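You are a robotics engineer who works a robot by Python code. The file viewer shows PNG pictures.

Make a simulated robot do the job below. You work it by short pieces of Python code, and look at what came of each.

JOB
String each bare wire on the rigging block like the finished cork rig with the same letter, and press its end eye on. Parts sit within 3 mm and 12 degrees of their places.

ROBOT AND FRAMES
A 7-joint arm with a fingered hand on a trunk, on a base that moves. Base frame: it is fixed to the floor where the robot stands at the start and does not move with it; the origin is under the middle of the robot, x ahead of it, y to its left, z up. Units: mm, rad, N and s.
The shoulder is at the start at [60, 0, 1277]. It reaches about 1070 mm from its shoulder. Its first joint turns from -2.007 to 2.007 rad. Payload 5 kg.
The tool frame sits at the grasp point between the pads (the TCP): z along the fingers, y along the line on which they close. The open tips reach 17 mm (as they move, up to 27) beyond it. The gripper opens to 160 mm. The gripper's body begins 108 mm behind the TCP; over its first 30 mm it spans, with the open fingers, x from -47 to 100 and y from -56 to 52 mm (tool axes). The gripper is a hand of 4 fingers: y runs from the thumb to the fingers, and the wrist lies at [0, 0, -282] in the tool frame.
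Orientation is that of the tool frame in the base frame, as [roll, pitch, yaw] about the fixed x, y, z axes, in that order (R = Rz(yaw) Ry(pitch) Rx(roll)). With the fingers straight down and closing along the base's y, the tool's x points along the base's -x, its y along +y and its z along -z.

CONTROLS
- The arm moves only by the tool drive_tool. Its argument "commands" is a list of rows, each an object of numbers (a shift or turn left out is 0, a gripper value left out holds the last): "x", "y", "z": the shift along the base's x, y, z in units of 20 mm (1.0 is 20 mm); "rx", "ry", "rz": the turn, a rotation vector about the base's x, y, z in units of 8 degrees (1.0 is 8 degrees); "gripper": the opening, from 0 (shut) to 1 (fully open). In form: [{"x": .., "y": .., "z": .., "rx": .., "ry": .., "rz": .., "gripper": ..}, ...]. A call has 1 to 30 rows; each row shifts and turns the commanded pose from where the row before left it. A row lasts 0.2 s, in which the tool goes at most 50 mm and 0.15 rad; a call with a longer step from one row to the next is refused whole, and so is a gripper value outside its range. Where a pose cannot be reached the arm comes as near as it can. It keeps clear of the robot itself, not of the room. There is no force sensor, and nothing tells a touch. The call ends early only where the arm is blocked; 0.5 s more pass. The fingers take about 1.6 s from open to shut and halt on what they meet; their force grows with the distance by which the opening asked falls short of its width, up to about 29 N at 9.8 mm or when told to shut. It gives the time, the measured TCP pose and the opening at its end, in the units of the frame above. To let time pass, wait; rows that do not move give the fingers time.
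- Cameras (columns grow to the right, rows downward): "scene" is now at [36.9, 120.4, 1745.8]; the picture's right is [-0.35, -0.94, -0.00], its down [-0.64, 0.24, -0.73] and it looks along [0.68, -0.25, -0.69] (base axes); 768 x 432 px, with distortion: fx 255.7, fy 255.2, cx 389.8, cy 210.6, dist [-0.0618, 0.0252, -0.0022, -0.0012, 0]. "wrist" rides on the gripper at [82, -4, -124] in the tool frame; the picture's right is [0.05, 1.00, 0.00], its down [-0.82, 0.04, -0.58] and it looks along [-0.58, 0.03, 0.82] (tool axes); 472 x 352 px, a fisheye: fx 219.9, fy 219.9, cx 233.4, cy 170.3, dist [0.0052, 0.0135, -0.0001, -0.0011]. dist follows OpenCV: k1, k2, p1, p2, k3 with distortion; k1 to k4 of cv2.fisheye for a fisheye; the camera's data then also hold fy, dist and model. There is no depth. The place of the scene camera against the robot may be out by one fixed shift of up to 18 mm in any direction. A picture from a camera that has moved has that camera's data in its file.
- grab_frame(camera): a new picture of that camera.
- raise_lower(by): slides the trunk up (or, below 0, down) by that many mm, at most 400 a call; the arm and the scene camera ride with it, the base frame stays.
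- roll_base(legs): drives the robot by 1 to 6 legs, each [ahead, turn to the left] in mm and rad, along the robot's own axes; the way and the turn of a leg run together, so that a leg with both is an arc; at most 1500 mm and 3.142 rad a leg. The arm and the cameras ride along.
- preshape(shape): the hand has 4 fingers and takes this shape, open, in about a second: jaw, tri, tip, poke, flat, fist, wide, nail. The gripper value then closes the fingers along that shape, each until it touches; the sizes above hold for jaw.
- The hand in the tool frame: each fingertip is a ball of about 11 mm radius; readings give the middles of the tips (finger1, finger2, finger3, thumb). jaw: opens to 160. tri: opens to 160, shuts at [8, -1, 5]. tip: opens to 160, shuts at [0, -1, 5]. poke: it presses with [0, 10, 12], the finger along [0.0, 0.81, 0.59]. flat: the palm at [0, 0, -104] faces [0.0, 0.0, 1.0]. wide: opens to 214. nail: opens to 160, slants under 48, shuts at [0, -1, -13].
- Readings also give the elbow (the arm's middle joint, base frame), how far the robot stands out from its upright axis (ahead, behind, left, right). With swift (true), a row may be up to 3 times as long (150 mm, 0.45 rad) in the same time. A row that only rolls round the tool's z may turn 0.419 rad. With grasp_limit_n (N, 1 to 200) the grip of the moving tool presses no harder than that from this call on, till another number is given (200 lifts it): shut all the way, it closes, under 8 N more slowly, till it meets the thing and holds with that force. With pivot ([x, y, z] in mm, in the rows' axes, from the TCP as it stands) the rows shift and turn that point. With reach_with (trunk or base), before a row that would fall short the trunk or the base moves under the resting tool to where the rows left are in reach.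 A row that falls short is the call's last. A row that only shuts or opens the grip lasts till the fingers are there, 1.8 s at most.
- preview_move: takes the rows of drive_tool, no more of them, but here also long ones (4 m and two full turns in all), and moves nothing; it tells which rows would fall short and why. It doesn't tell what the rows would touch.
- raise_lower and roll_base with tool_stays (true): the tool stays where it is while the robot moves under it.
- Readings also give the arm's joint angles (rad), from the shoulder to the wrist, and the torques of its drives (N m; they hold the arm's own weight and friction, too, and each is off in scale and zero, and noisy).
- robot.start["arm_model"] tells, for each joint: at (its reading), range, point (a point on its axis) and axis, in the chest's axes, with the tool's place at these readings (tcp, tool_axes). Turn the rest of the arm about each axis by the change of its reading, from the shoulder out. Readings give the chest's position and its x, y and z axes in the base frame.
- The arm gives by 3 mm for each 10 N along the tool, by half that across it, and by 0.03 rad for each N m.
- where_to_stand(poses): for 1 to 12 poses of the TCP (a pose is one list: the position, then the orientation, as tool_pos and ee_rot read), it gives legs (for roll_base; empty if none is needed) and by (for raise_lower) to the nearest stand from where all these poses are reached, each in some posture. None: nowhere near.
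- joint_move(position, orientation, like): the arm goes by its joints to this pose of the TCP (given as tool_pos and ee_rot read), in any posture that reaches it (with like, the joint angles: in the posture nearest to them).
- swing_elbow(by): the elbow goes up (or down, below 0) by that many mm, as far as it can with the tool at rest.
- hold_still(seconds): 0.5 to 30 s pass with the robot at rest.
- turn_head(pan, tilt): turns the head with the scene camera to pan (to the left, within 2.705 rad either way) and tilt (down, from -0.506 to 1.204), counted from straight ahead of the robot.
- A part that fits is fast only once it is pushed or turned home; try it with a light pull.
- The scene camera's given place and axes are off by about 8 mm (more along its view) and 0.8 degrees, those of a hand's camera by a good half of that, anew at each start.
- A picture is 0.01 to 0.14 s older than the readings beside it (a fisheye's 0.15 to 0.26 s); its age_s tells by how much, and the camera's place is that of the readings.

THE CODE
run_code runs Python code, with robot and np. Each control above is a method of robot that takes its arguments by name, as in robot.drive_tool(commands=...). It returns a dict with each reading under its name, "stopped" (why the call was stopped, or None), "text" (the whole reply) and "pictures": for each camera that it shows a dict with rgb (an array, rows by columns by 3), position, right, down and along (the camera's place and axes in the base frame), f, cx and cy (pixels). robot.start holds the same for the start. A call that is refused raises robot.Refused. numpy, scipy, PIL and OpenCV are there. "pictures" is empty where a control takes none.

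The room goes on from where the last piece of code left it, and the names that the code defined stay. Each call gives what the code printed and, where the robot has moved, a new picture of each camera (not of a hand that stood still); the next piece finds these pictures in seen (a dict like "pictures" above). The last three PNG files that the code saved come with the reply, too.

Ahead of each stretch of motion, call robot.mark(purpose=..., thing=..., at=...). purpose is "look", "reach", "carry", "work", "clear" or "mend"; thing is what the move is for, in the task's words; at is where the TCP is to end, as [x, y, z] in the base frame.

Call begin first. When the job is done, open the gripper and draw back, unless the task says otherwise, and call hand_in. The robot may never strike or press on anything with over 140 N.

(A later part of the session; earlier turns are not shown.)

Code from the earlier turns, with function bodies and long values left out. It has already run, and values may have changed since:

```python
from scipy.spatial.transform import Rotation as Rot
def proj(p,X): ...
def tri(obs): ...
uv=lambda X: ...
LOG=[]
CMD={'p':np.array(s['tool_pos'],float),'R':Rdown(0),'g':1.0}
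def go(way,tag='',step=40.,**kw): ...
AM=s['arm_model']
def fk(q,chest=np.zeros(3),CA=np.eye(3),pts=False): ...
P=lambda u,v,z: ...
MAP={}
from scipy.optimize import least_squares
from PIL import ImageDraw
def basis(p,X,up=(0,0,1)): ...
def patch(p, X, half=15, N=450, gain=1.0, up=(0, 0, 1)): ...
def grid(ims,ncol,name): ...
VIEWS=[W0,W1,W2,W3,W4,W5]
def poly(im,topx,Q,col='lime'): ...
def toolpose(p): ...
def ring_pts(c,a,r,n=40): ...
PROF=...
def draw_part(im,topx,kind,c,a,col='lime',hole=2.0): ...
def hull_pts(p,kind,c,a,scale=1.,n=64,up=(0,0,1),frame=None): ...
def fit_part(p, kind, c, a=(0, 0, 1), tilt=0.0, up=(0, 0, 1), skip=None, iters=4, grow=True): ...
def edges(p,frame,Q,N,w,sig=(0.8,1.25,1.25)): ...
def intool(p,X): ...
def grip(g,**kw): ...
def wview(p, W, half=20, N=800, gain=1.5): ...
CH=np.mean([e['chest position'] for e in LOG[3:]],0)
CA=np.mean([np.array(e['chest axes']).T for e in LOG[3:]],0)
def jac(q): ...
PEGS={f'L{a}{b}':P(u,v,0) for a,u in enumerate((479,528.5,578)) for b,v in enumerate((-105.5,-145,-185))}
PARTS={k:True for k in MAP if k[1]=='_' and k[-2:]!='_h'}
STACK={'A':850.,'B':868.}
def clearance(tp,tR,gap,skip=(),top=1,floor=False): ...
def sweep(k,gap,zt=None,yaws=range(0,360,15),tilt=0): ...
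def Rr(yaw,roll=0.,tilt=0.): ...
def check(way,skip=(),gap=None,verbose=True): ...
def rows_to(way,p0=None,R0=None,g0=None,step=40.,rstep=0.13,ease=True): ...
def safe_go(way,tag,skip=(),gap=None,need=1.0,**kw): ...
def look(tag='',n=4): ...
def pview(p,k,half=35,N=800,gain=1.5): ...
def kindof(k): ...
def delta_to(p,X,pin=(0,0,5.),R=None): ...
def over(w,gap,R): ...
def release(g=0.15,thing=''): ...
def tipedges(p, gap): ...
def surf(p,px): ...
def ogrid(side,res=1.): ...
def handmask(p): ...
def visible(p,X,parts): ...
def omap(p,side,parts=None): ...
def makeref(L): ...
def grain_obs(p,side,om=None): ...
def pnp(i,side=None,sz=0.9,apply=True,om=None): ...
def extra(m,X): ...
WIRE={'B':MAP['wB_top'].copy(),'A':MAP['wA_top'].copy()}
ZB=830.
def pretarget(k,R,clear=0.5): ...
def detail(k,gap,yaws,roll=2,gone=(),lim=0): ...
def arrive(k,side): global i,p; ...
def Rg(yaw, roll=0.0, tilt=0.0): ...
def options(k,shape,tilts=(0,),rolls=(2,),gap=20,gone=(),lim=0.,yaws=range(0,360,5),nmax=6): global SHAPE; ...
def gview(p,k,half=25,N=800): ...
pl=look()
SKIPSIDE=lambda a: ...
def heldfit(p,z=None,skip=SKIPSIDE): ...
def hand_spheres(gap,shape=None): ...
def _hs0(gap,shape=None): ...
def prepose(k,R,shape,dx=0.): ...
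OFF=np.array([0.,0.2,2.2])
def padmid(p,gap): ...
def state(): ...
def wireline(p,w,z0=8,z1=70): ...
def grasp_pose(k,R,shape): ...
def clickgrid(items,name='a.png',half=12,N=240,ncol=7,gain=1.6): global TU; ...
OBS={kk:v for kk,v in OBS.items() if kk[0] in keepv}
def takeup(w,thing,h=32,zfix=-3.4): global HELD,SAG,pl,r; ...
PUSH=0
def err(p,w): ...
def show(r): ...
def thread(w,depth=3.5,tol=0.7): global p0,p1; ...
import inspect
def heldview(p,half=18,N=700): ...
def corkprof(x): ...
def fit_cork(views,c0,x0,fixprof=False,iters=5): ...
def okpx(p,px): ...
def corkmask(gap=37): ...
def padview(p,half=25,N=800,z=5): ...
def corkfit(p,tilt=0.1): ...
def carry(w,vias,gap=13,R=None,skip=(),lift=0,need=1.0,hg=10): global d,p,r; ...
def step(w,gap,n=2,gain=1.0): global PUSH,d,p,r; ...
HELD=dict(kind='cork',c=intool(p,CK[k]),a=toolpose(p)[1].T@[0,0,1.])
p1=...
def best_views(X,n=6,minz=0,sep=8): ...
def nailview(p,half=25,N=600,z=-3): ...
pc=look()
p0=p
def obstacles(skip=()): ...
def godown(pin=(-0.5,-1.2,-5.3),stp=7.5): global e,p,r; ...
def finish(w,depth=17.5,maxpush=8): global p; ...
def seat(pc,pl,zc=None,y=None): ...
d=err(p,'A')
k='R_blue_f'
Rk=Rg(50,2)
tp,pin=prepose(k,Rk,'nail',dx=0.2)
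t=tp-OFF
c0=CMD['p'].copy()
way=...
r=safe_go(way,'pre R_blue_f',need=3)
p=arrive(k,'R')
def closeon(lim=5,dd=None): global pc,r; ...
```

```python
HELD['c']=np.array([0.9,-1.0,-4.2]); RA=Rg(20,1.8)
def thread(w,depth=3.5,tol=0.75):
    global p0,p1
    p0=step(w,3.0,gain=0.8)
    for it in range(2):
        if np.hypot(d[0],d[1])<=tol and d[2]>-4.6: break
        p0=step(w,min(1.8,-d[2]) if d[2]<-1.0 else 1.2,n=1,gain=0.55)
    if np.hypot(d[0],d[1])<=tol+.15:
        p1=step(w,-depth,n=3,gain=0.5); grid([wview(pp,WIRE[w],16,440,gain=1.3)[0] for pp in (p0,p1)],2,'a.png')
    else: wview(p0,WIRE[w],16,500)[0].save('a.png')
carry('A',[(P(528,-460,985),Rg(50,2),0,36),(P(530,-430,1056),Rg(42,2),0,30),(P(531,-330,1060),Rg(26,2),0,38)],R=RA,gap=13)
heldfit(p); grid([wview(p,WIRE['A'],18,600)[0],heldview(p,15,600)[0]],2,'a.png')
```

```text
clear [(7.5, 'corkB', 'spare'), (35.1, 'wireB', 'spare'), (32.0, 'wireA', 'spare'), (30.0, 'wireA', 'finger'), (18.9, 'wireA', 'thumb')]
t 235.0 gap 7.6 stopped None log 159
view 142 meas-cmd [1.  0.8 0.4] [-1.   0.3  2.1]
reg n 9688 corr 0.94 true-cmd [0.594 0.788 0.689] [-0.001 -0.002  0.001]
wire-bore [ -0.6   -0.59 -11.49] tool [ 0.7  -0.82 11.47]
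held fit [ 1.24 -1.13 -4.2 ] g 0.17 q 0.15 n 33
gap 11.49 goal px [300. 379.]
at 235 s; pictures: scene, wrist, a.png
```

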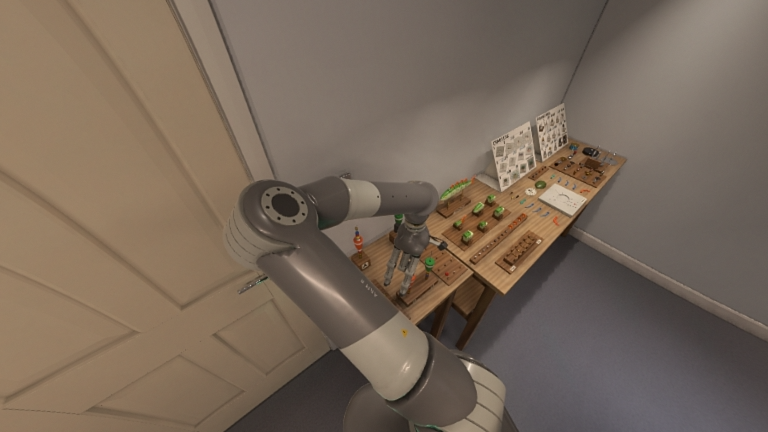

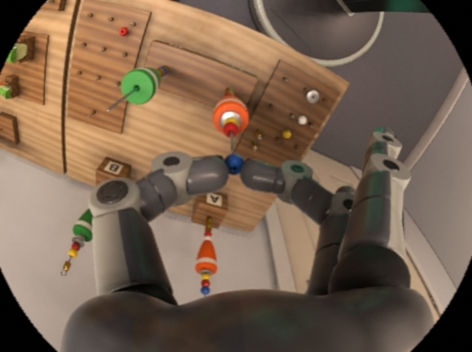

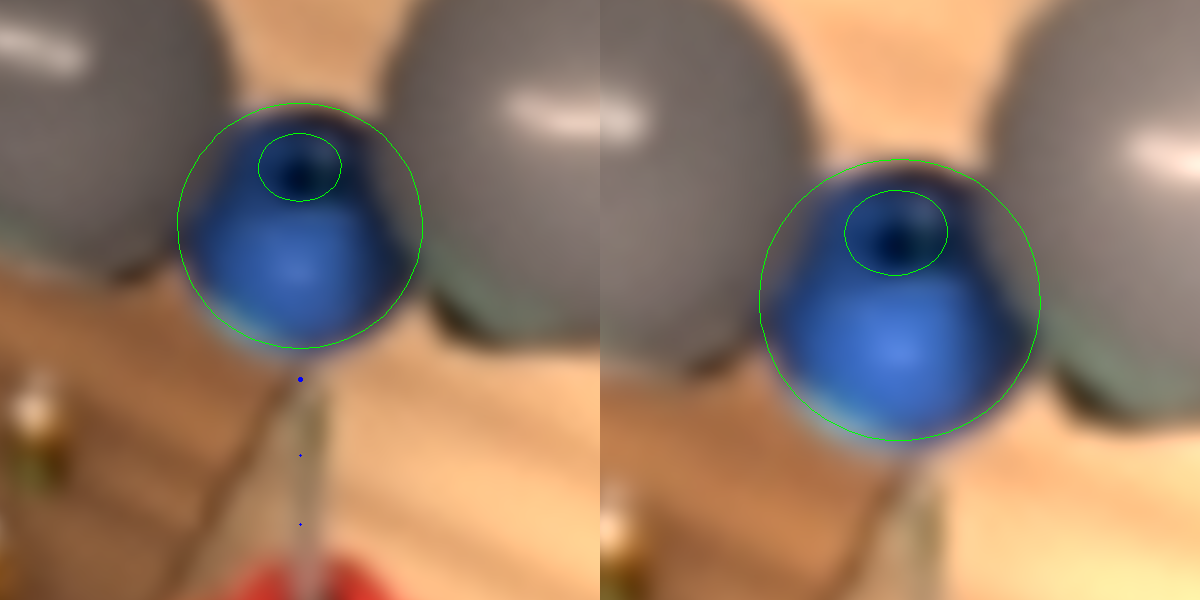

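```python
HELD['c']=np.array([1.05,-1.1,-3.95]); d=err(p,'A'); thread('A',depth=5); c_=heldfit(p)
if d[2]>2 and PUSH<5 and abs(c_[0]-1.05)<0.5 and r['finger_gap']<8.5: finish('A')
```

```text
wire-bore [ -0.47  -0.47 -11.24] tool [ 0.55 -0.72 11.22]
t 235.7 gap 7.6 stopped None log 160
view 143 meas-cmd [ 1.7  2.6 -0.1] [1.  0.8 2.9]
wire-bore [-0.76 -0.64 -5.2 ] tool [ 0.86 -0.67  5.18]
push change -4.2 N
t 236.2 gap 7.6 stopped None log 161
view 144 meas-cmd [ 1.5  1.4 -0.1] [ 0.3 -0.6  2.4]
wire-bore [-0.09 -0.09 -1.88] tool [ 0.11 -0.13  1.88]
push change 2.4 N
t 237.1 gap 7.6 stopped None log 162
view 145 meas-cmd [1.9 2.1 1.2] [-0.1 -0.1  4.9]
wire-bore [-0.37  0.05  5.13] tool [ 0.35  0.27 -5.13]
push change 1.0 N
gap 1.88 goal px [220. 218.]
gap -5.13 goal px [220. 165.]
held fit [ 1.17 -1.19 -3.95] g 0.09 q 0.16 n 33
t 238.0 gap 7.6 stopped None log 163
view 146 meas-cmd [1.3 2.6 1. ] [ 0.1 -0.   3.7]
wire-bore [ 0.17  0.2  16.94] tool [ -0.21   0.71 -16.92]
push change -0.6 N
held fit [ 1.26 -1.05 -3.95] g 0.09 q 0.46 n 32
gap -16.94 goal px [250.  75.]
at 238 s; pictures: scene, wrist, a.png, b.png
```

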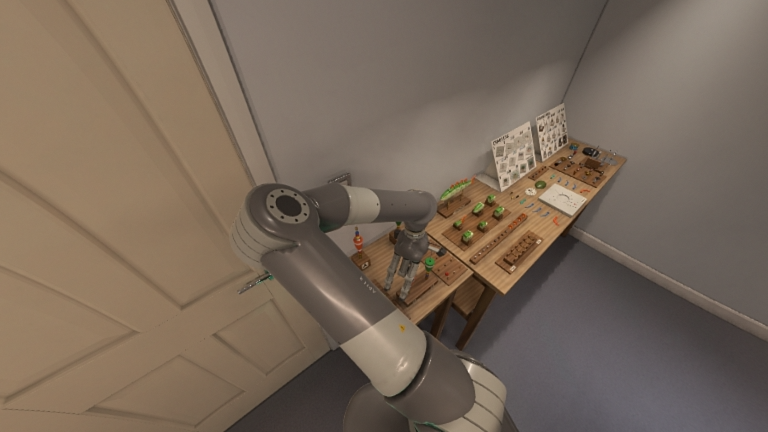

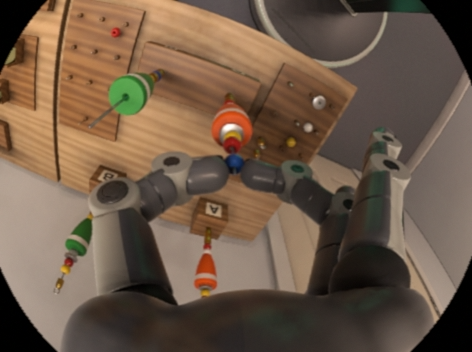

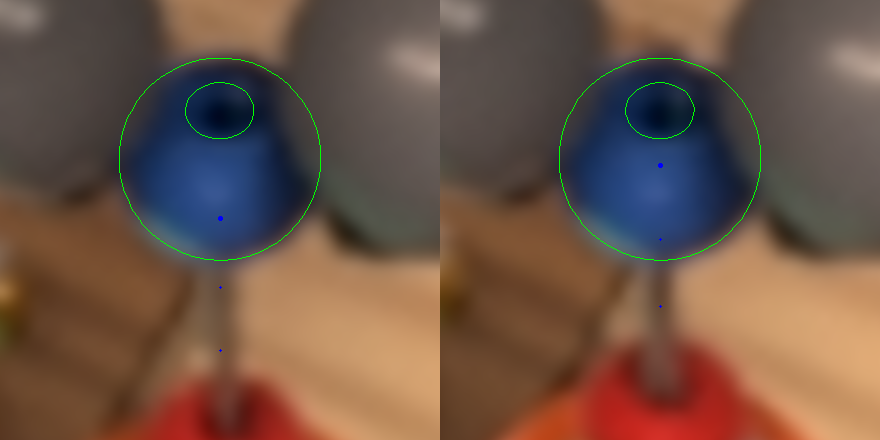

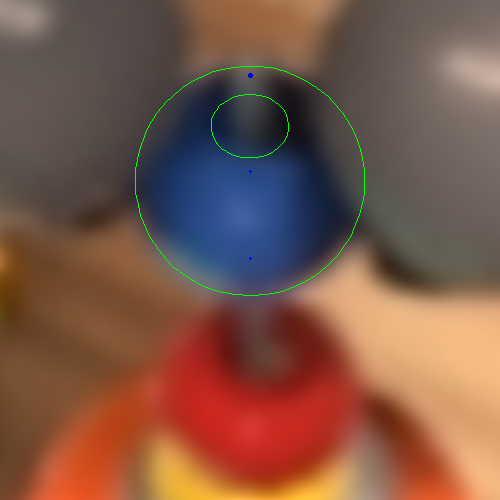

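```python
release(0.125,'blue bead on wire A'); STACK['A']=1008; SAG=False
for kk in ('L_white_side','L_yel_side'):
    bv=best_views(MAP[kk],10,sep=7); print(kk,bv)
    ims=[]
    for j,D,el in bv[:10]:
        e=VIEWS[j]['position']-MAP[kk]; az=np.degrees(np.arctan2(*(uv(e)[[1,0]])))
        im=patch(VIEWS[j],MAP[kk],11,320,0.95 if 'white' in kk else 1.1)[0]; ImageDraw.Draw(im).text((4,4),'%d az %.0f el %d'%(j,az,el)); ims.append(im)
    grid(ims,5,'a.png' if 'white' in kk else 'b.png')
```

```text
t 239.5 gap 20.2 stopped None [0.0, 21.1, -12.2] [0.0, -22.8, -13.7]
L_white_side [(128, 128, 77), (82, 177, 68), (94, 213, 60), (118, 356, 58), (100, 443, 29), (33, 460, 18)]
L_yel_side [(128, 129, 74), (82, 181, 65), (94, 201, 66), (67, 379, 60), (102, 418, 26), (18, 422, 20), (41, 443, 16)]
at 239 s; pictures: scene, wrist, a.png, b.png
```

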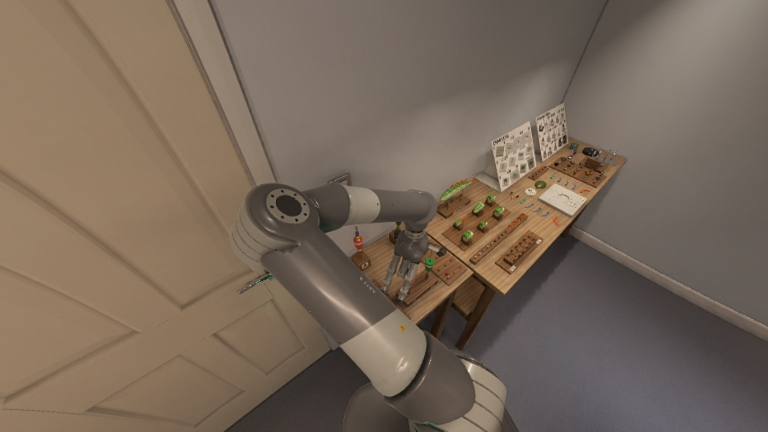

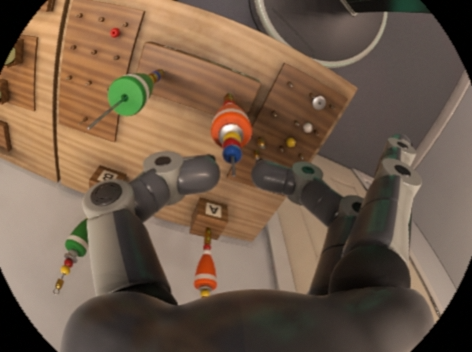

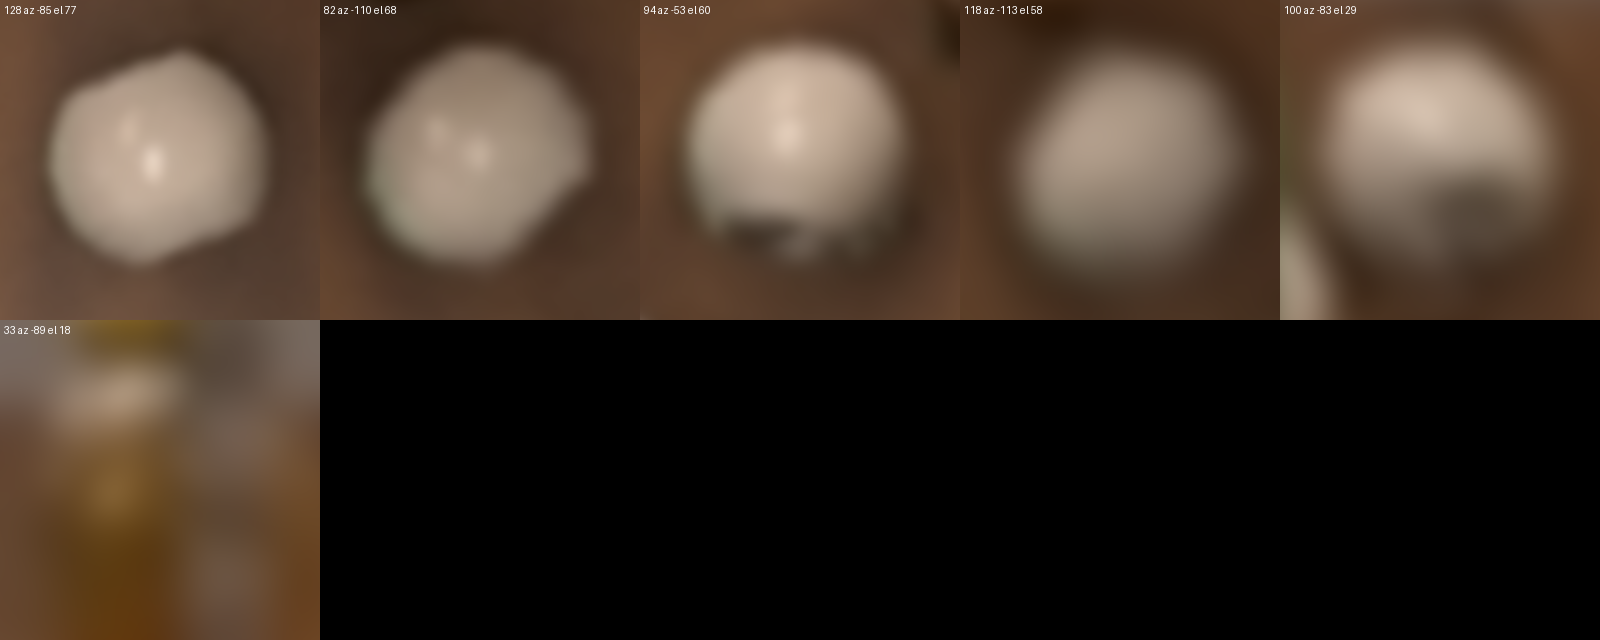

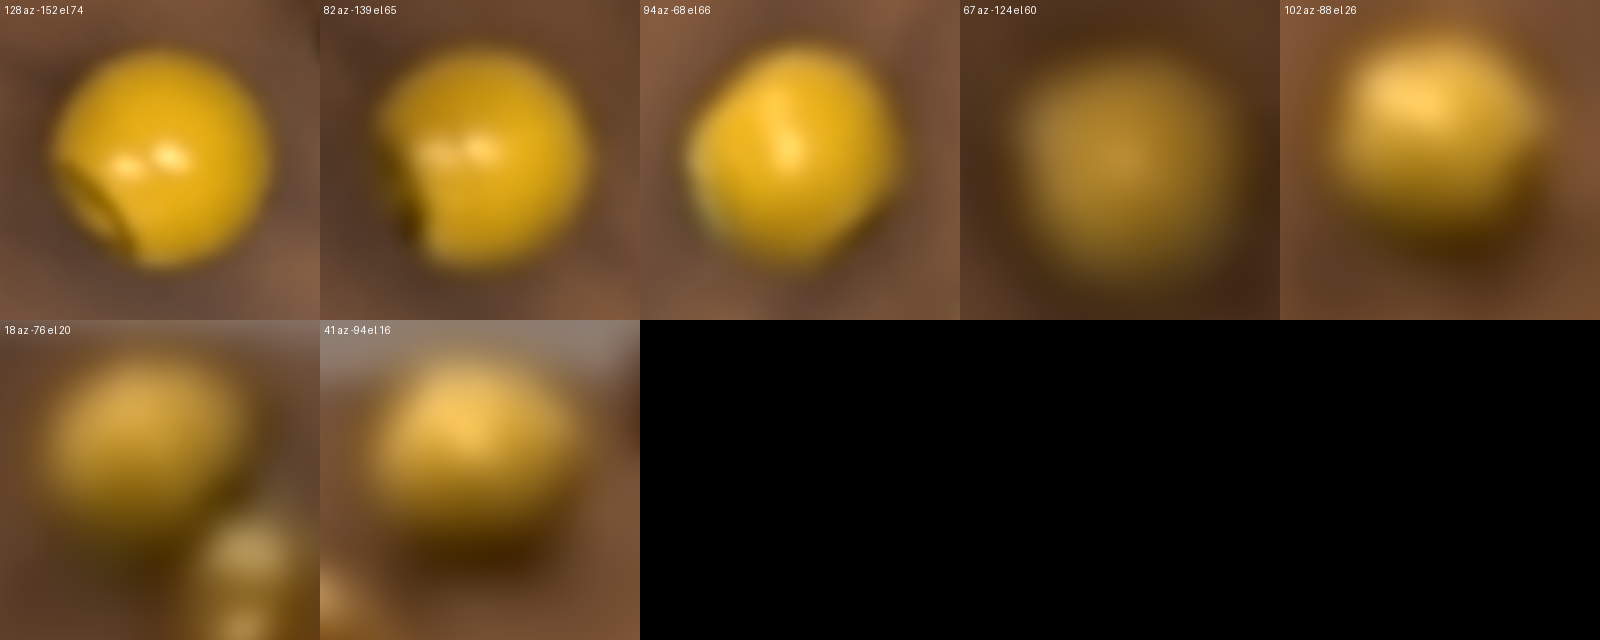

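```python
print(robot.start['arm_model']); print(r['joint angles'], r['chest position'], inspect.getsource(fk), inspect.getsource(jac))
RB_=7.35
PROF['bead2']=[(z,np.sqrt(RB_**2-z*z)) for z in np.linspace(-6,6,15)]
def azel(az,el): return P(np.cos(np.radians(az))*np.cos(np.radians(el)),np.sin(np.radians(az))*np.cos(np.radians(el)),np.sin(np.radians(el)))
def toazel(a): w=uv(a); return round(np.degrees(np.arctan2(w[1],w[0])),1),round(np.degrees(np.arcsin(w[2]/np.linalg.norm(w))),1)
def fit_axis(views,c0,az,el,kind='bead2'):
    data=[]
    for j in views:
        pp=VIEWS[j]; o=fit_part(pp,kind,c0,azel(az,el)); fr=basis(pp,o['c'],(0,0,1)); Y=o['pts']-pp['position']; Y=Y*(fr[1]/(Y@fr[0]))[:,None]
        # dense radial edge points
        ang=np.arange(72)*np.pi/36; N=np.c_[np.cos(ang),np.sin(ang)]; Q0,N0,h0=hull_pts(pp,kind,o['c'],azel(az,el),frame=fr)
        rr=np.min(np.where(N@N0.T>0.05,h0[None]/np.maximum(N@N0.T,1e-3),99),1)+o['g']
        e,con=edges(pp,fr,N*rr[:,None],N,fr[1]/220*3.2); data.append((pp,o['c'],fr,N,rr+e,np.clip((con-3)/20,0,1)))
    def f(x):
        a=azel(x[0],x[1]); res=[]
        for vi,(pp,c,fr,N,rr,w) in enumerate(data):
            Q0,N0,h0=hull_pts(pp,kind,c,a,frame=fr); h0=h0+N0@x[2+3*vi:4+3*vi]+x[4+3*vi]
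            res.append(w*(np.max((N*rr[:,None])@N0.T-h0,1))*150/fr[1])
        return np.concatenate(res)
    o=least_squares(f,np.r_[az,el,np.zeros(3*len(data))],loss='soft_l1',f_scale=.15,diff_step=None,x_scale=np.r_[10,10,np.ones(3*len(data))],jac='3-point')
    print('az el',o.x[:2].round(1),'rms',np.sqrt(np.mean(o.fun**2)).round(3),'grow',o.x[4::3].round(2)); return azel(*o.x[:2])
AX={}
AX['L_white_side']=fit_axis([128,127,130,82,83,85,94,92,74],MAP['L_white_side'],117,12)
AX['L_yel_side']=fit_axis([128,127,130,82,83,85,94,92],MAP['L_yel_side'],158,12)
ims=[]
for kk in AX:
    obs=[]
    for j in (128,127,82,83,94,92):
        o=fit_part(VIEWS[j],'bead2',MAP[kk],AX[kk]); obs.append((VIEWS[j],o['uv']))
        if j in(128,127,83,94):
            im,topx,touv=patch(VIEWS[j],o['c'],11,380,1.0); a=AX[kk]*np.sign(AX[kk]@(VIEWS[j]['position']-o['c'])); draw_part(im,topx,'bead2',o['c'],a,hole=4.2,col='cyan'); ims.append(im)
    X,e=tri(obs); print(kk,uv(X).round(1),e)
grid(ims,4,'a.png')
```

```text
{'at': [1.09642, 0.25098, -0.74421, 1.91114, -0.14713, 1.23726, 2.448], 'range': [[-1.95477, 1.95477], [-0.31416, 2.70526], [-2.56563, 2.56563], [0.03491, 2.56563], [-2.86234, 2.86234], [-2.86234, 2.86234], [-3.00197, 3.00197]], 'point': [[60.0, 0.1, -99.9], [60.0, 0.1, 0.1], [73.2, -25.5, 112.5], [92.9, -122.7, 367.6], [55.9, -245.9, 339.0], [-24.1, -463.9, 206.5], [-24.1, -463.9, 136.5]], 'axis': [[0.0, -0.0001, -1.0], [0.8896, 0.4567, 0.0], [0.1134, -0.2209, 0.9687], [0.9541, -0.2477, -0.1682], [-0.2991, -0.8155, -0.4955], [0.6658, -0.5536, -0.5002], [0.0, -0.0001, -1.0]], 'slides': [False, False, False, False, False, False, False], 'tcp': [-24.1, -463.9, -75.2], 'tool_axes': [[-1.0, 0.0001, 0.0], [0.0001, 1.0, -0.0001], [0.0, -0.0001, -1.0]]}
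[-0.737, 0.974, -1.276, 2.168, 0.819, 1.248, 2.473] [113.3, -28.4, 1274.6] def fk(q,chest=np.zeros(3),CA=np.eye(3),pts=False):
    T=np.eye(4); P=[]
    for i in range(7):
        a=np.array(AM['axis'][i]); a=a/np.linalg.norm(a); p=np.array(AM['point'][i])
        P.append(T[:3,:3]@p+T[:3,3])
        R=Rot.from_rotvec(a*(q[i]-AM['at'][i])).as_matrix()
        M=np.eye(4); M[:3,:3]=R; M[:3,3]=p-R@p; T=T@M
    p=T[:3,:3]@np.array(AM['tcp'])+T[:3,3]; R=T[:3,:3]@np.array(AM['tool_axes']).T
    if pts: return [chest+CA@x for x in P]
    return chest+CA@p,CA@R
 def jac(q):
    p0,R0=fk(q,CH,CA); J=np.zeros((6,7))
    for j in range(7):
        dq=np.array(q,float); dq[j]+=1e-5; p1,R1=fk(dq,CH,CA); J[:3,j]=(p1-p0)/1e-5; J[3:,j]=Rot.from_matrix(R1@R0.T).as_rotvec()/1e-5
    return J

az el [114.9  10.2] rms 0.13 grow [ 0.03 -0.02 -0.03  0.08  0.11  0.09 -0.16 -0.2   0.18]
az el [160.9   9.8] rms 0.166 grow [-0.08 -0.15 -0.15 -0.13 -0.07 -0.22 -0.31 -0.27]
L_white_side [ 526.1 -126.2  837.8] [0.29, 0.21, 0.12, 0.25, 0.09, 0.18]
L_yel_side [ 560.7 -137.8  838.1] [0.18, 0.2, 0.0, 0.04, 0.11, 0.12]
at 239 s; pictures: a.png
```

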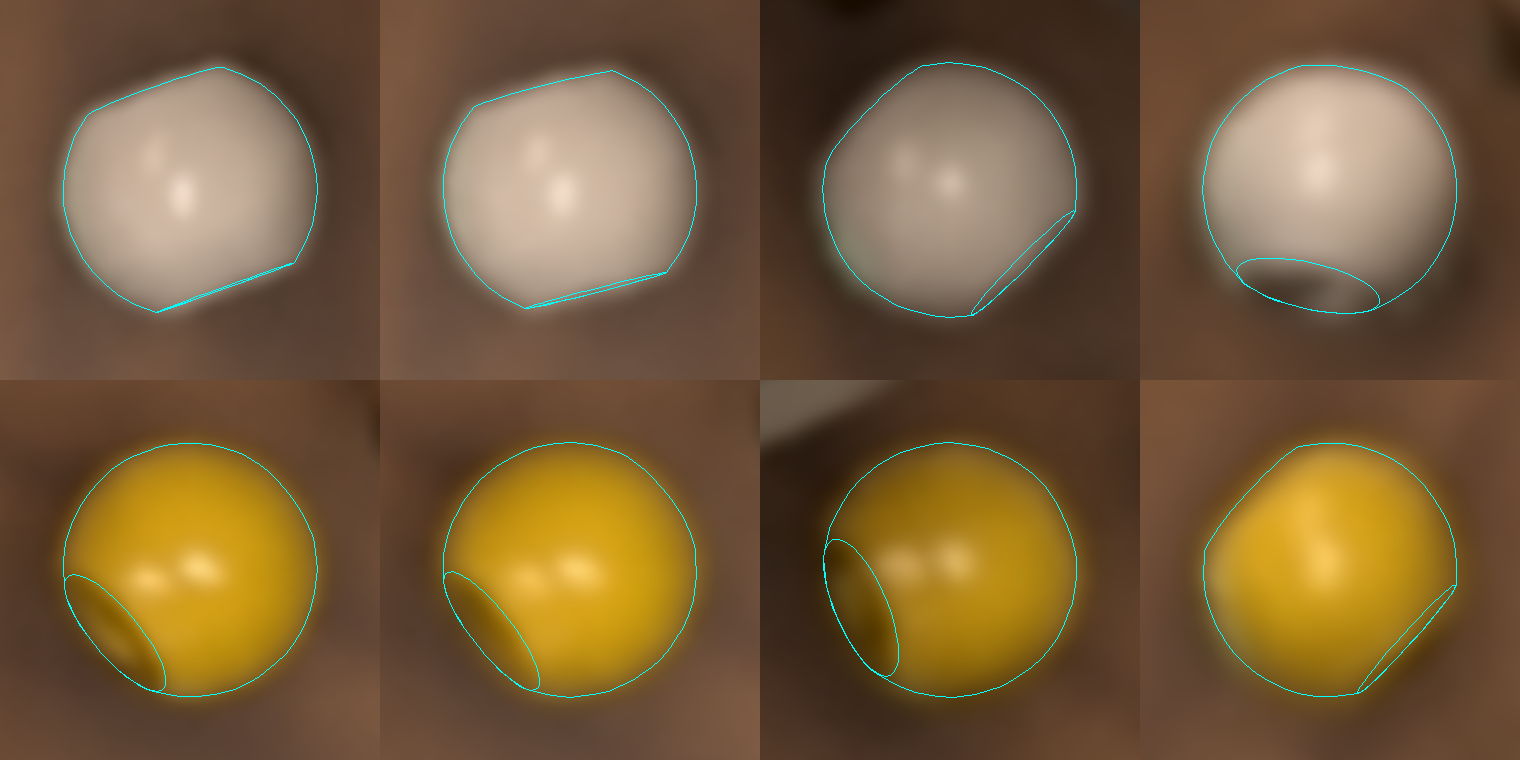

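```python
MAP['L_white_side']=P(526.1,-126.2,837.4); MAP['L_yel_side']=P(560.7,-137.8,837.5)
PINB=np.array([0,-1.2,-4.3])
def floorgap(tp,R,gap):
    h=gap/2; pts=[(tp+R@[0,11+h,-12.7])[2]-10.7,(tp+R@[0,-13-h,-14])[2]-12.7]+[(tp+R@[x,y,z])[2] for x in(-3.5,3.5) for y,z in((h+3,0.8),(h+8,0.8),(-h-4,0),(-h-10,0))]
    return min(pts)-ZB
def side_options(k,yaws,tilts,rolls,gone=(),nmax=14):
    global SAG
    out=[]
    for y in yaws:
        for ti in tilts:
            for ro in rolls:
                R=Rg(y,ro,ti); tp=MAP[k]-R@PINB; a=R.T@AX[k]; a=a*np.sign(a[0])
                if abs(a[1])>0.3: continue
                SAG=False; c=min(clearance(tp,R,g_,skip=[k]+list(gone)) for g_ in (20,8)); SAG=True; c2=clearance(tp,R,8,skip=[k]+list(gone)); SAG=False
                out.append((c[0],y,ti,ro,'phi %.0f'%np.degrees(np.arctan2(a[0],-a[2])),'ay %.2f'%a[1],'floor %.1f'%floorgap(tp,R,12),c[1]+'/'+c[2],c2[0]))
    out.sort(reverse=True); return out[:nmax]
for kk,y0s in (('L_white_side',(115,295)),('L_yel_side',(161,-19))):
    for y0 in y0s:
        for ti in (0,15,25,35,45):
            print(kk,y0,ti,side_options(kk,range(y0-15,y0+16,5),(ti,),(1,4,7),gone=['L_white_side','L_disc'] if 'yel' in kk else [],nmax=2))
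```

```text
L_white_side 115 0 [(2.4, 125, 0, 1, 'phi 101', 'ay 0.18', 'floor 2.5', 'L10/thumb', -6.8), (2.3, 125, 0, 4, 'phi 101', 'ay 0.17', 'floor 2.1', 'L20/thumb', -1.7)]
L_white_side 115 15 [(2.8, 130, 15, 1, 'phi 86', 'ay 0.26', 'floor 1.7', 'L20/thumb', -9.2), (1.4, 110, 15, 1, 'phi 85', 'ay -0.08', 'floor 1.7', 'L01/finger', -9.1)]
L_white_side 115 25 [(0.0, 115, 25, 1, 'phi 75', 'ay 0.01', 'floor 1.5', 'corkA/palm', -12.5), (-0.2, 110, 25, 4, 'phi 75', 'ay -0.09', 'floor 1.0', 'L_yel_side/thumb', -7.7)]
L_white_side 115 35 [(-3.9, 120, 35, 4, 'phi 66', 'ay 0.08', 'floor 0.9', 'L20/thumb', -12.4), (-5.0, 130, 35, 4, 'phi 67', 'ay 0.25', 'floor 0.9', 'L20/thumb', -12.4)]
L_white_side 115 45 [(-4.9, 120, 45, 7, 'phi 56', 'ay 0.07', 'floor -0.7', 'L20/thumb', -10.4), (-5.4, 120, 45, 4, 'phi 56', 'ay 0.08', 'floor 0.3', 'corkA/palm', -12.5)]
L_white_side 295 0 [(3.0, 310, 0, 4, 'phi 81', 'ay 0.28', 'floor 2.1', 'L10/finger', -1.5), (2.9, 310, 0, 1, 'phi 80', 'ay 0.27', 'floor 2.5', 'L10/finger', -6.5)]
L_white_side 295 15 [(2.2, 285, 15, 1, 'phi 65', 'ay -0.16', 'floor 1.7', 'L20/finger', -4.8), (1.9, 290, 15, 1, 'phi 65', 'ay -0.07', 'floor 1.7', 'L01/thumb', 0.3)]
L_white_side 295 25 [(1.6, 290, 25, 1, 'phi 55', 'ay -0.07', 'floor 1.5', 'L_disc/thumb', 0.1), (1.1, 285, 25, 1, 'phi 55', 'ay -0.16', 'floor 1.5', 'L_disc/thumb', -7.9)]
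L_white_side 295 35 [(0.4, 295, 35, 1, 'phi 45', 'ay 0.01', 'floor 1.4', 'L_disc/thumb', 1.9), (-0.1, 290, 35, 1, 'phi 45', 'ay -0.07', 'floor 1.4', 'L_disc/thumb', -2.9)]
L_white_side 295 45 [(-1.4, 295, 45, 1, 'phi 35', 'ay 0.01', 'floor 1.2', 'L_disc/thumb', -0.3), (-1.5, 300, 45, 1, 'phi 35', 'ay 0.10', 'floor 1.2', 'L01/thumb', -0.1)]
L_yel_side 161 0 [(-2.9, 171, 0, 7, 'phi 101', 'ay 0.16', 'floor 1.4', 'L20/thumb', -12.4), (-3.7, 171, 0, 4, 'phi 101', 'ay 0.17', 'floor 2.2', 'block/spare', -12.5)]
L_yel_side 161 15 [(-5.8, 171, 15, 4, 'phi 86', 'ay 0.17', 'floor 1.4', 'block/spare', -10.1), (-5.8, 171, 15, 1, 'phi 85', 'ay 0.18', 'floor 1.8', 'block/spare', -12.5)]
L_yel_side 161 25 [(-6.7, 171, 25, 1, 'phi 75', 'ay 0.18', 'floor 1.6', 'L20/thumb', -12.5), (-8.1, 171, 25, 4, 'phi 76', 'ay 0.17', 'floor 1.1', 'L20/thumb', -9.7)]
L_yel_side 161 35 [(-10.2, 171, 35, 1, 'phi 65', 'ay 0.18', 'floor 1.5', 'stackA/spare', -12.5), (-10.6, 171, 35, 4, 'phi 66', 'ay 0.17', 'floor 1.0', 'L20/thumb', -12.5)]
L_yel_side 161 45 [(-12.7, 146, 45, 1, 'phi 55', 'ay -0.25', 'floor 1.3', 'block/spare', -12.7), (-13.5, 176, 45, 7, 'phi 57', 'ay 0.24', 'floor -0.6', 'L_eye1/finger', -12.5)]
L_yel_side -19 0 [(2.9, -9, 0, 7, 'phi 81', 'ay 0.20', 'floor 1.4', 'L20/finger', 3.9), (1.7, -9, 0, 4, 'phi 81', 'ay 0.19', 'floor 2.2', 'L20/finger', 3.1)]
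L_yel_side -19 15 [(5.8, -4, 15, 7, 'phi 67', 'ay 0.29', 'floor 0.7', 'L_eye1/thumb', 6.3), (5.8, -4, 15, 4, 'phi 66', 'ay 0.28', 'floor 1.4', 'L_eye1/thumb', 6.5)]
L_yel_side -19 25 [(7.5, -4, 25, 1, 'phi 55', 'ay 0.27', 'floor 1.6', 'L20/finger', 8.8), (6.3, -4, 25, 4, 'phi 56', 'ay 0.28', 'floor 1.1', 'L12/thumb', 7.7)]
L_yel_side -19 35 [(3.8, -4, 35, 1, 'phi 45', 'ay 0.27', 'floor 1.5', 'L12/thumb', 5.1), (1.9, -4, 35, 4, 'phi 46', 'ay 0.28', 'floor 1.0', 'L12/thumb', 3.1)]
L_yel_side -19 45 [(-0.6, -24, 45, 1, 'phi 35', 'ay -0.07', 'floor 1.3', 'L20/finger', 1.5), (-0.9, -4, 45, 1, 'phi 35', 'ay 0.27', 'floor 1.3', 'L12/thumb', 0.6)]
at 239 s; pictures: none, as the robot has not moved
```

```python
def prev(way,p0=None,R0=None):
    p=CMD['p'].copy() if p0 is None else p0; R=CMD['R'] if R0 is None else R0; rows=[]
    for w in way:
        q=np.array(w[0],float); Q=R if w[1] is None else w[1]; rv=Rot.from_matrix(Q@R.T).as_rotvec()
        rows.append({**dict(zip('xyz',map(float,(q-p)/20))),**dict(zip(('rx','ry','rz'),map(float,rv/np.radians(8))))}); p,R=q,Q
    return robot.preview_move(commands=rows)
k='L_white_side'; Rk=Rg(290,1,25); tw=MAP[k]-Rk@PINB-OFF
w1=[(CMD['p']+[0,0,40],None),(P(530,-200,1060),Rg(100,1)),(P(525,-160,1040),Rg(200,1,10)),(P(510,-100,960),Rk),(tw,Rk),(tw+[0,0,40],Rk)]
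o=prev(w1); print({a:o[a] for a in o if a!='pictures'})
for y in (290,260,230,200,170,140):
    w2=w1+[(P(520,-150,1000),Rg(290+(y-290)*.3,1,5)),(P(530,-260,1080),Rg(290+(y-290)*.7,0,-30)),(WIRE['B']+[0,0,30],Rg(y,0,-55)),(WIRE['B']+[0,0,-20],Rg(y,0,-55))]
    print(y,prev(w2)['text'][:400])
```

```text
{'stopped': None, 'text': 'every row is in reach\nfingertips at the last pose, as now bent (base frame): [[609.0, -172.0, 872.0], [515.0, -215.0, 883.0], [618.0, -225.0, 898.0], [471.0, -222.0, 884.0]]', 'every row is in reach': '', 'fingertips at the last pose, as now bent (base frame)': [[609.0, -172.0, 872.0], [515.0, -215.0, 883.0], [618.0, -225.0, 898.0], [471.0, -222.0, 884.0]]}
290 every row is in reach
fingertips at the last pose, as now bent (base frame): [[573.0, -425.0, 1040.0], [478.0, -459.0, 1016.0], [579.0, -460.0, 992.0], [434.0, -468.0, 1017.0]]
260 every row is in reach
fingertips at the last pose, as now bent (base frame): [[572.0, -488.0, 1040.0], [472.0, -470.0, 1016.0], [559.0, -521.0, 992.0], [430.0, -456.0, 1017.0]]
230 every row is in reach
fingertips at the last pose, as now bent (base frame): [[539.0, -541.0, 1040.0], [461.0, -476.0, 1016.0], [512.0, -564.0, 992.0], [432.0, -443.0, 1017.0]]
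200 every row is in reach
fingertips at the last pose, as now bent (base frame): [[484.0, -571.0, 1040.0], [449.0, -476.0, 1016.0], [449.0, -577.0, 992.0], [440.0, -433.0, 1017.0]]
170 every row is in reach
fingertips at the last pose, as now bent (base frame): [[421.0, -570.0, 1040.0], [439.0, -470.0, 1016.0], [388.0, -557.0, 992.0], [453.0, -428.0, 1017.0]]
140 would fall short: row 9, 10 (row 9: joint 4 at its end (1 is at the shoulder); short by 66.0 mm and 0.593 rad; the last pose is in reach with the trunk moved by 50.0 mm; with reach_with the robot looks for a place from which the rows are in reach)
fingertips at the last pose, as now bent (base frame): [[367.0, -537.0, 1040.0], [433.0, -459.0, 1016.0], [345.0, -510.0, 992.0], [466.0, -430.0, 1017.0
at 239 s; pictures: scene, wrist
```

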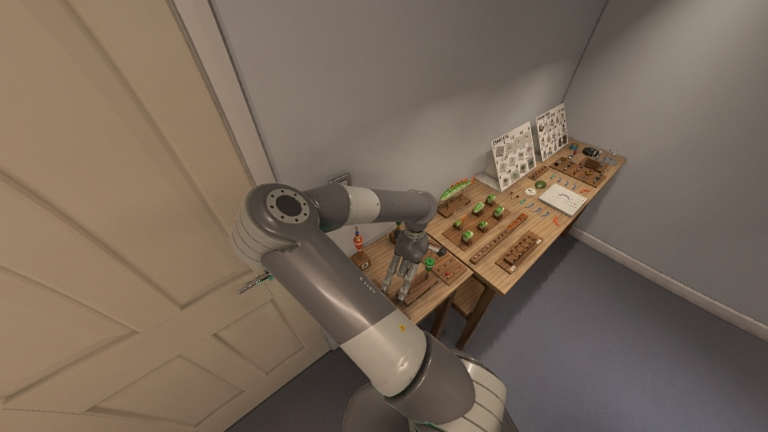

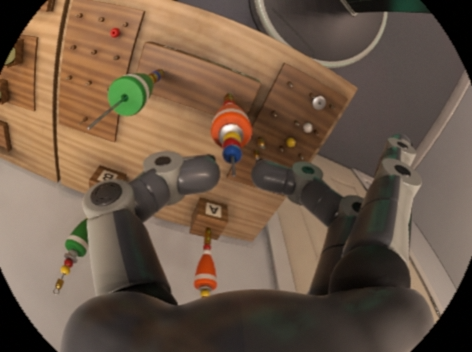

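```python
print(prev([(CMD['p']+[0,0,40],None),(P(530,-200,1060),Rg(-20,1)),(P(510,-100,960),Rk),(tw,Rk)])['text'][:400])
RNG=np.array(AM['range'])
def simik(way,q0=None,p0=None,R0=None,verbose=True):
    q=np.array(LOG[-1]['joint angles'] if q0 is None else q0,float); p=CMD['p'] if p0 is None else p0; R=CMD['R'] if R0 is None else R0; out=[]
    for w in way:
        t=np.array(w[0],float); Q=R if w[1] is None else w[1]; rv=Rot.from_matrix(Q@R.T).as_rotvec(); n=int(max(np.linalg.norm(t-p)/25,np.linalg.norm(rv)/.12))+1
        for s in range(1,n+1):
            pt=p+(t-p)*s/n; Rt=Rot.from_rotvec(rv*s/n).as_matrix()@R
            for it in range(3):
                pf,Rf=fk(q,CH,CA); e=np.r_[(pt-pf)/500,Rot.from_matrix(Rt@Rf.T).as_rotvec()]; J=jac(q); J[:3]/=500
                q=q+J.T@np.linalg.solve(J@J.T+1e-5*np.eye(6),e)
        p,R=t,Q; pts=fk(q,CH,CA,pts=True); out.append(q.copy())
        if verbose: print(q.round(2),'elbow',uv(pts[3]).round(0),'wrist',uv(pts[5]).round(0))
    return out
qs=simik(w1)
for y in (290,260,230,200):
    print(y); simik([(P(520,-150,1000),Rg(290+(y-290)*.3,1,5)),(P(530,-260,1080),Rg(290+(y-290)*.7,0,-30)),(WIRE['B']+[0,0,30],Rg(y,0,-55))],qs[-1],tw+[0,0,40],Rk)
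```

```text
would fall short: row 3, 4 (row 3: the arm would meet the robot's body; short by 99.0 mm and 0.663 rad; another posture of the arm reaches the last pose; with reach_with the robot looks for a place from which the rows are in reach)
fingertips at the last pose, as now bent (base frame): [[609.0, -172.0, 832.0], [515.0, -215.0, 843.0], [618.0, -225.0, 858.0], [471.0, -222.0, 844.0]]
[-0.77  0.92 -1.35  2.16  0.72  1.29  2.5 ] elbow [ 471.   80. 1506.] wrist [ 533. -269. 1332.]
[-0.87  0.57 -1.17  2.26  0.5   0.94  1.6 ] elbow [ 381.   62. 1595.] wrist [ 535. -199. 1342.]
[-0.69  0.44 -0.73  2.24  0.04  0.83  0.46] elbow [ 363.   20. 1615.] wrist [ 569. -138. 1317.]
[-1.18  0.65 -0.76  2.56 -0.38  0.    0.27] elbow [ 361.  153. 1569.] wrist [ 464.   10. 1215.]
[-0.99  1.1  -0.59  2.38 -0.22 -0.31  0.4 ] elbow [ 466.  184. 1426.] wrist [ 482.  -18. 1087.]
[-1.    0.97 -0.63  2.44 -0.29 -0.25  0.36] elbow [ 447.  172. 1471.] wrist [ 482.  -18. 1127.]
290
[ 0.25  0.35  0.27  2.42 -0.56  0.4  -0.34] elbow [ 322. -105. 1629.] wrist [ 507. -129. 1281.]
[ 0.82  0.64  0.51  1.8  -0.44  1.45 -1.4 ] elbow [ 302. -252. 1568.] wrist [ 580. -392. 1324.]
[ 0.8   1.14  0.41  1.1  -0.86  2.34 -1.97] elbow [ 351. -348. 1407.] wrist [ 613. -577. 1220.]
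260
[ 0.16  0.35  0.19  2.42 -0.49  0.41 -0.23] elbow [ 327.  -95. 1629.] wrist [ 510. -127. 1281.]
[ 0.87  0.57  0.45  1.9  -0.2   1.29 -1.2 ] elbow [ 281. -239. 1586.] wrist [ 529. -401. 1324.]
[ 1.01  1.01  0.42  1.39 -0.32  1.86 -1.49] elbow [ 275. -358. 1454.] wrist [ 495. -588. 1220.]
230
[ 0.08  0.35  0.11  2.41 -0.43  0.42 -0.13] elbow [ 332.  -86. 1629.] wrist [ 514. -126. 1281.]
[ 0.9   0.48  0.39  2.03  0.07  1.1  -1.02] elbow [ 263. -217. 1605.] wrist [ 479. -391. 1324.]
[ 1.17  0.83  0.39  1.76  0.21  1.38 -1.25] elbow [ 217. -334. 1513.] wrist [ 386. -539. 1220.]
200
[ 0.    0.35  0.03  2.4  -0.37  0.43 -0.04] elbow [ 336.  -77. 1628.] wrist [ 518. -125. 1281.]
[ 0.9   0.38  0.33  2.18  0.35  0.9  -0.85] elbow [ 249. -187. 1624.] wrist [ 435. -364. 1324.]
[ 1.28  0.66  0.39  2.14  0.86  0.96 -1.28] elbow [ 184. -293. 1561.] wrist [ 316. -442. 1220.]
at 239 s; pictures: scene, wrist
```

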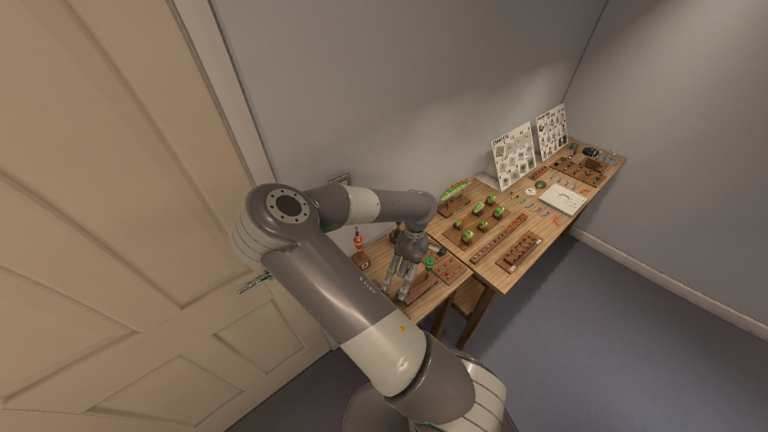

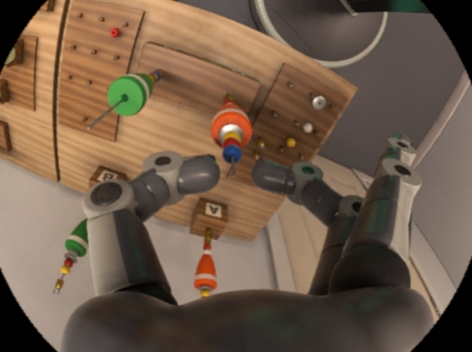

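```python
k='L_white_side'; Rk=Rg(290,1.5,25); tw=MAP[k]-Rk@PINB-OFF
print(clearance(tw+OFF,Rk,20,skip=[k],top=6), floorgap(tw+OFF,Rk,20))
robot.mark(purpose='reach',thing='white bead for wire B',at=list(tw))
c0=CMD['p'].copy()
way=[(c0+[0,0,28],None,None,14),(P(532,-245,1058),Rg(45,1.5),None,30),(P(535,-200,1060),Rg(120,1.5),None,30),(P(538,-160,1052),Rg(205,1.5,0),None,30)]
print(len(rows_to(way)[0])); qs=simik(way)
way2=[(P(535,-130,1000),Rg(255,1.5,6),None,30),(P(528,-118,925),Rg(285,1.5,20),None,30),(tw+[0,0,50],Rk,None,25),(tw+[0,0,22],Rk,None,14)]
simik(way2,qs[-1],way[-1][0],way[-1][1]); print(check(way+way2)); print(prev(way+way2+[(tw,Rk)])['text'][:200])
```

```text
[(1.3, 'L_disc', 'thumb'), (1.5, 'L_disc', 'thumb'), (2.8, 'L01', 'thumb'), (3.1, 'L20', 'finger'), (3.5, 'L_disc', 'thumb'), (4.2, 'L_disc', 'thumb')] 1.5334282908783052
27
[-0.76  0.94 -1.32  2.16  0.75  1.28  2.49] elbow [ 476.   78. 1499.] wrist [ 533. -269. 1320.]
[-0.81  0.81 -1.31  2.18  0.65  1.19  2.21] elbow [ 444.   79. 1537.] wrist [ 537. -250. 1340.]
[-0.82  0.52 -1.08  2.24  0.41  0.89  1.36] elbow [ 372.   44. 1605.] wrist [ 541. -196. 1342.]
[-0.61  0.33 -0.7   2.31  0.17  0.68  0.29] elbow [ 327.   -5. 1635.] wrist [ 535. -153. 1334.]
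[-0.53  0.41 -0.46  2.36  0.07  0.46 -0.23] elbow [ 359.   -2. 1620.] wrist [ 535. -100. 1280.]
[-0.85  0.68 -0.56  2.47 -0.01 -0.02 -0.14] elbow [ 416.   96. 1557.] wrist [ 495.  -27. 1190.]
[-0.92  0.89 -0.56  2.45  0.08 -0.22 -0.06] elbow [ 449.  142. 1496.] wrist [ 480.  -19. 1137.]
[-0.9   0.97 -0.52  2.42  0.11 -0.28 -0.03] elbow [ 467.  146. 1467.] wrist [ 480.  -19. 1109.]
clear [(8.7, 'wireA', 'thumb'), (19.8, 'wireA', 'thumb'), (34.1, 'wireA', 'thumb'), (39.0, 'wireA', 'spare'), (44.0, 'wireA', 'spare'), (71.7, 'pegL_cork', 'spare'), (39.7, 'pegL_cork', 'spare'), (18.0, 'L_white_side', 'thumb')]
8.7
every row is in reach
fingertips at the last pose, as now bent (base frame): [[609.0, -172.0, 833.0], [515.0, -215.0, 844.0], [617.0, -225.0, 859.0], [471.0, -222.0, 844.0]]
at 239 s; pictures: scene, wrist
```

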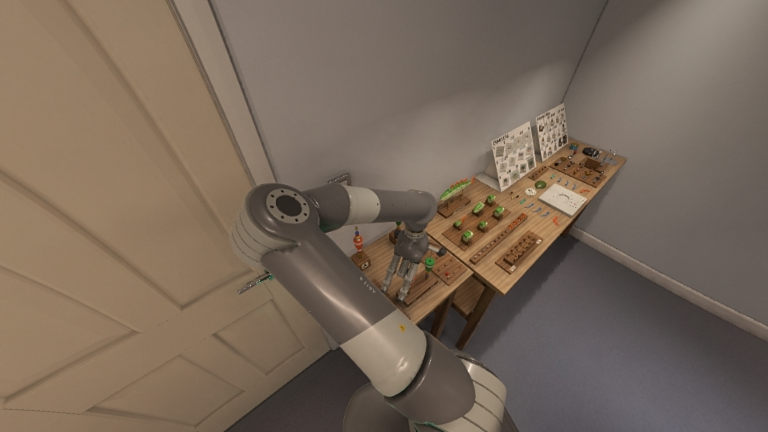

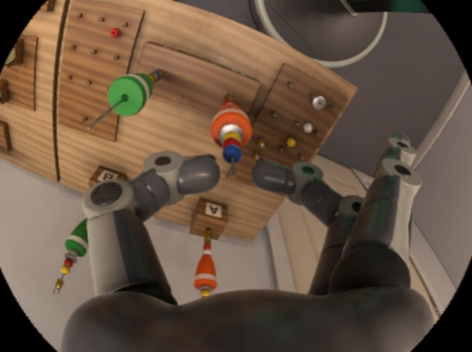

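```python
r=safe_go(way,'turn'); print(r['joint angles'],uv(r['elbow']))
way2=[(P(535,-130,1000),Rg(255,1.5,6),None,30),(P(528,-118,925),Rg(285,1.5,20),None,30),(tw+[0,0,45],Rk,None,20)]
r=safe_go(way2,'pre white'); print(r['joint angles'],uv(r['elbow']),r['text'][:300])
p=look(); 
```

```text
clear [(8.7, 'wireA', 'thumb'), (19.8, 'wireA', 'thumb'), (34.1, 'wireA', 'thumb'), (39.0, 'wireA', 'spare')]
t 245.4 gap 20.7 stopped None log 165
[-0.613, 0.316, -0.7, 2.306, 0.154, 0.693, 0.302] [ 325.169   -3.713 1634.7  ]
clear [(44.0, 'wireA', 'spare'), (71.7, 'pegL_cork', 'spare'), (36.6, 'pegL_cork', 'spare')]
t 248.7 gap 20.8 stopped None log 166
[-0.929, 0.892, -0.571, 2.449, 0.038, -0.216, -0.026] [ 447.111  146.341 1488.7  ] time: 248.7
tool_pos: [494.9, -223.3, 877.5]
ee_rot: [3.113, 0.434, 1.723]
finger_gap: 20.8
shape: nail
fingertips: [[30.2, 125.4, -14.6], [0.0, 21.1, -12.2], [-29.6, 124.5, -14.9], [0.0, -22.8, -13.7]]
joint angles: [-0.929, 0.892, -0.571, 2.449, 0.038, -0.216, -0.026]
joint torques: [-0.1, -25.21,
view 147 meas-cmd [1.1 1.4 1.4] [ 1.1  0.9 -4.2]
at 249 s; pictures: scene, wrist
```

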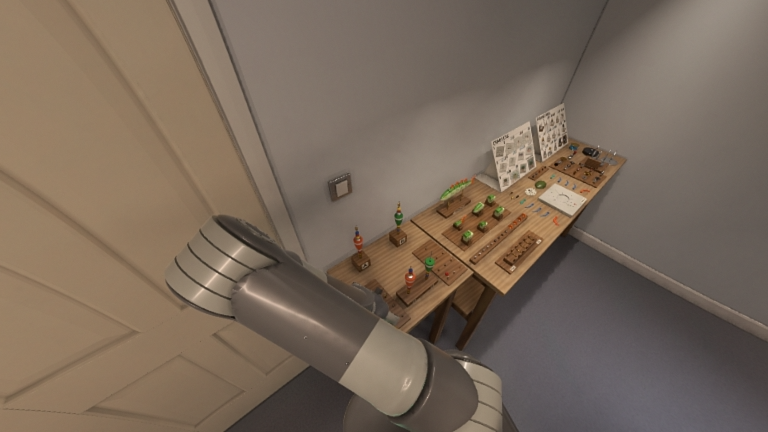

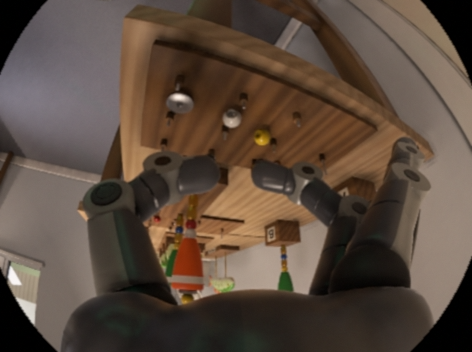

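```python
obs=[]
for j in (82,83,84,85,94,92,74,75,72,60,64):
    o=fit_part(VIEWS[j],'disc',MAP['L_disc'],tilt=0.1)
    print(j,round(o['g'],2),round(o['q'],2),o['n'],o['a'].round(2),end=' | ')
    if o['q']<.3 and o['n']>45: obs.append((VIEWS[j],o['uv']))
X,e=tri(obs); print(uv(X),e); MAP['L_disc']=X
def lm2(i):
    pp=VIEWS[i]
    for kk in ('L_white_side','L_yel_side','L_disc'):
        if not PARTS[kk]: continue
        u=proj(pp,MAP[kk])
        if not(8<u[0]<464 and 8<u[1]<285): continue
        o=fit_part(pp,'disc' if 'disc' in kk else 'bead2',MAP[kk],AX.get(kk,(0,0,1)))
        print(kk,(o['uv']-u).round(2),'g %.2f q %.2f n %d'%(o['g'],o['q'],o['n']))
        if o['q']<.3 and o['n']>=45 and abs(o['g'])<0.9: OBS[i,kk]=(o['uv'],0.15)
i=len(VIEWS)-1; lm2(i); pnp(i,'L'); print(intool(p,MAP[k]), toolpose(p)[1].T@AX[k])
def sview(p,k,half=45,N=800):
    im,topx,touv=patch(p,MAP[k],half,N,1.6)
    for kk in ('L_white_side','L_yel_side'):
        if PARTS[kk]: draw_part(im,topx,'bead2',MAP[kk],AX[kk]*np.sign(AX[kk]@(p['position']-MAP[kk])),hole=4.2)
    if PARTS['L_disc']: draw_part(im,topx,'disc',MAP['L_disc'],[0,0,1],hole=2.4)
    for n,X in PEGS.items():
        if np.linalg.norm(X[:2]-MAP[k][:2])<80: poly(im,topx,ring_pts(X+[0,0,ZB+8],[0,0,1],2.7),'cyan'); poly(im,topx,[X+[0,0,ZB],X+[0,0,ZB+16]],'cyan')
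    return im
sview(p,k,65,1000).save('a.png')
```

```text
82 -0.22 0.16 64 [-0.03 -0.01  1.  ] | 83 -0.24 0.17 64 [-0.05 -0.01  1.  ] | 84 -0.22 0.17 64 [-0.05 -0.01  1.  ] | 85 -0.31 0.12 64 [-0.04 -0.01  1.  ] | 94 -0.4 0.08 62 [-0.08 -0.    1.  ] | 92 -0.43 0.11 64 [-0.08 -0.02  1.  ] | 74 0.05 0.1 64 [0.04 0.08 1.  ] | 75 0.06 0.08 64 [0.03 0.08 1.  ] | 72 0.02 0.09 64 [0.02 0.07 1.  ] | 60 0.14 0.11 61 [-0.01  0.13  0.99] | 64 0.56 0.12 39 [-0.03  0.01  1.  ] | [ 482.615 -129.549  833.261] [0.12, 0.26, 0.33, 0.27, 0.32, 0.22, 0.05, 0.95, 0.27, 0.15]
L_white_side [-0.91 -0.11] g 0.12 q 0.12 n 64
L_yel_side [-0.56 -0.85] g 0.41 q 0.16 n 55
L_disc [-0.72  0.84] g -0.19 q 0.15 n 59
147 pnp n 3 5 true-cmd [1.12 1.22 2.62] sdz 0.42 rms 0.43 0.26
[18.399 -3.691 37.177] [ 0.814 -0.074 -0.576]
at 249 s; pictures: a.png
```

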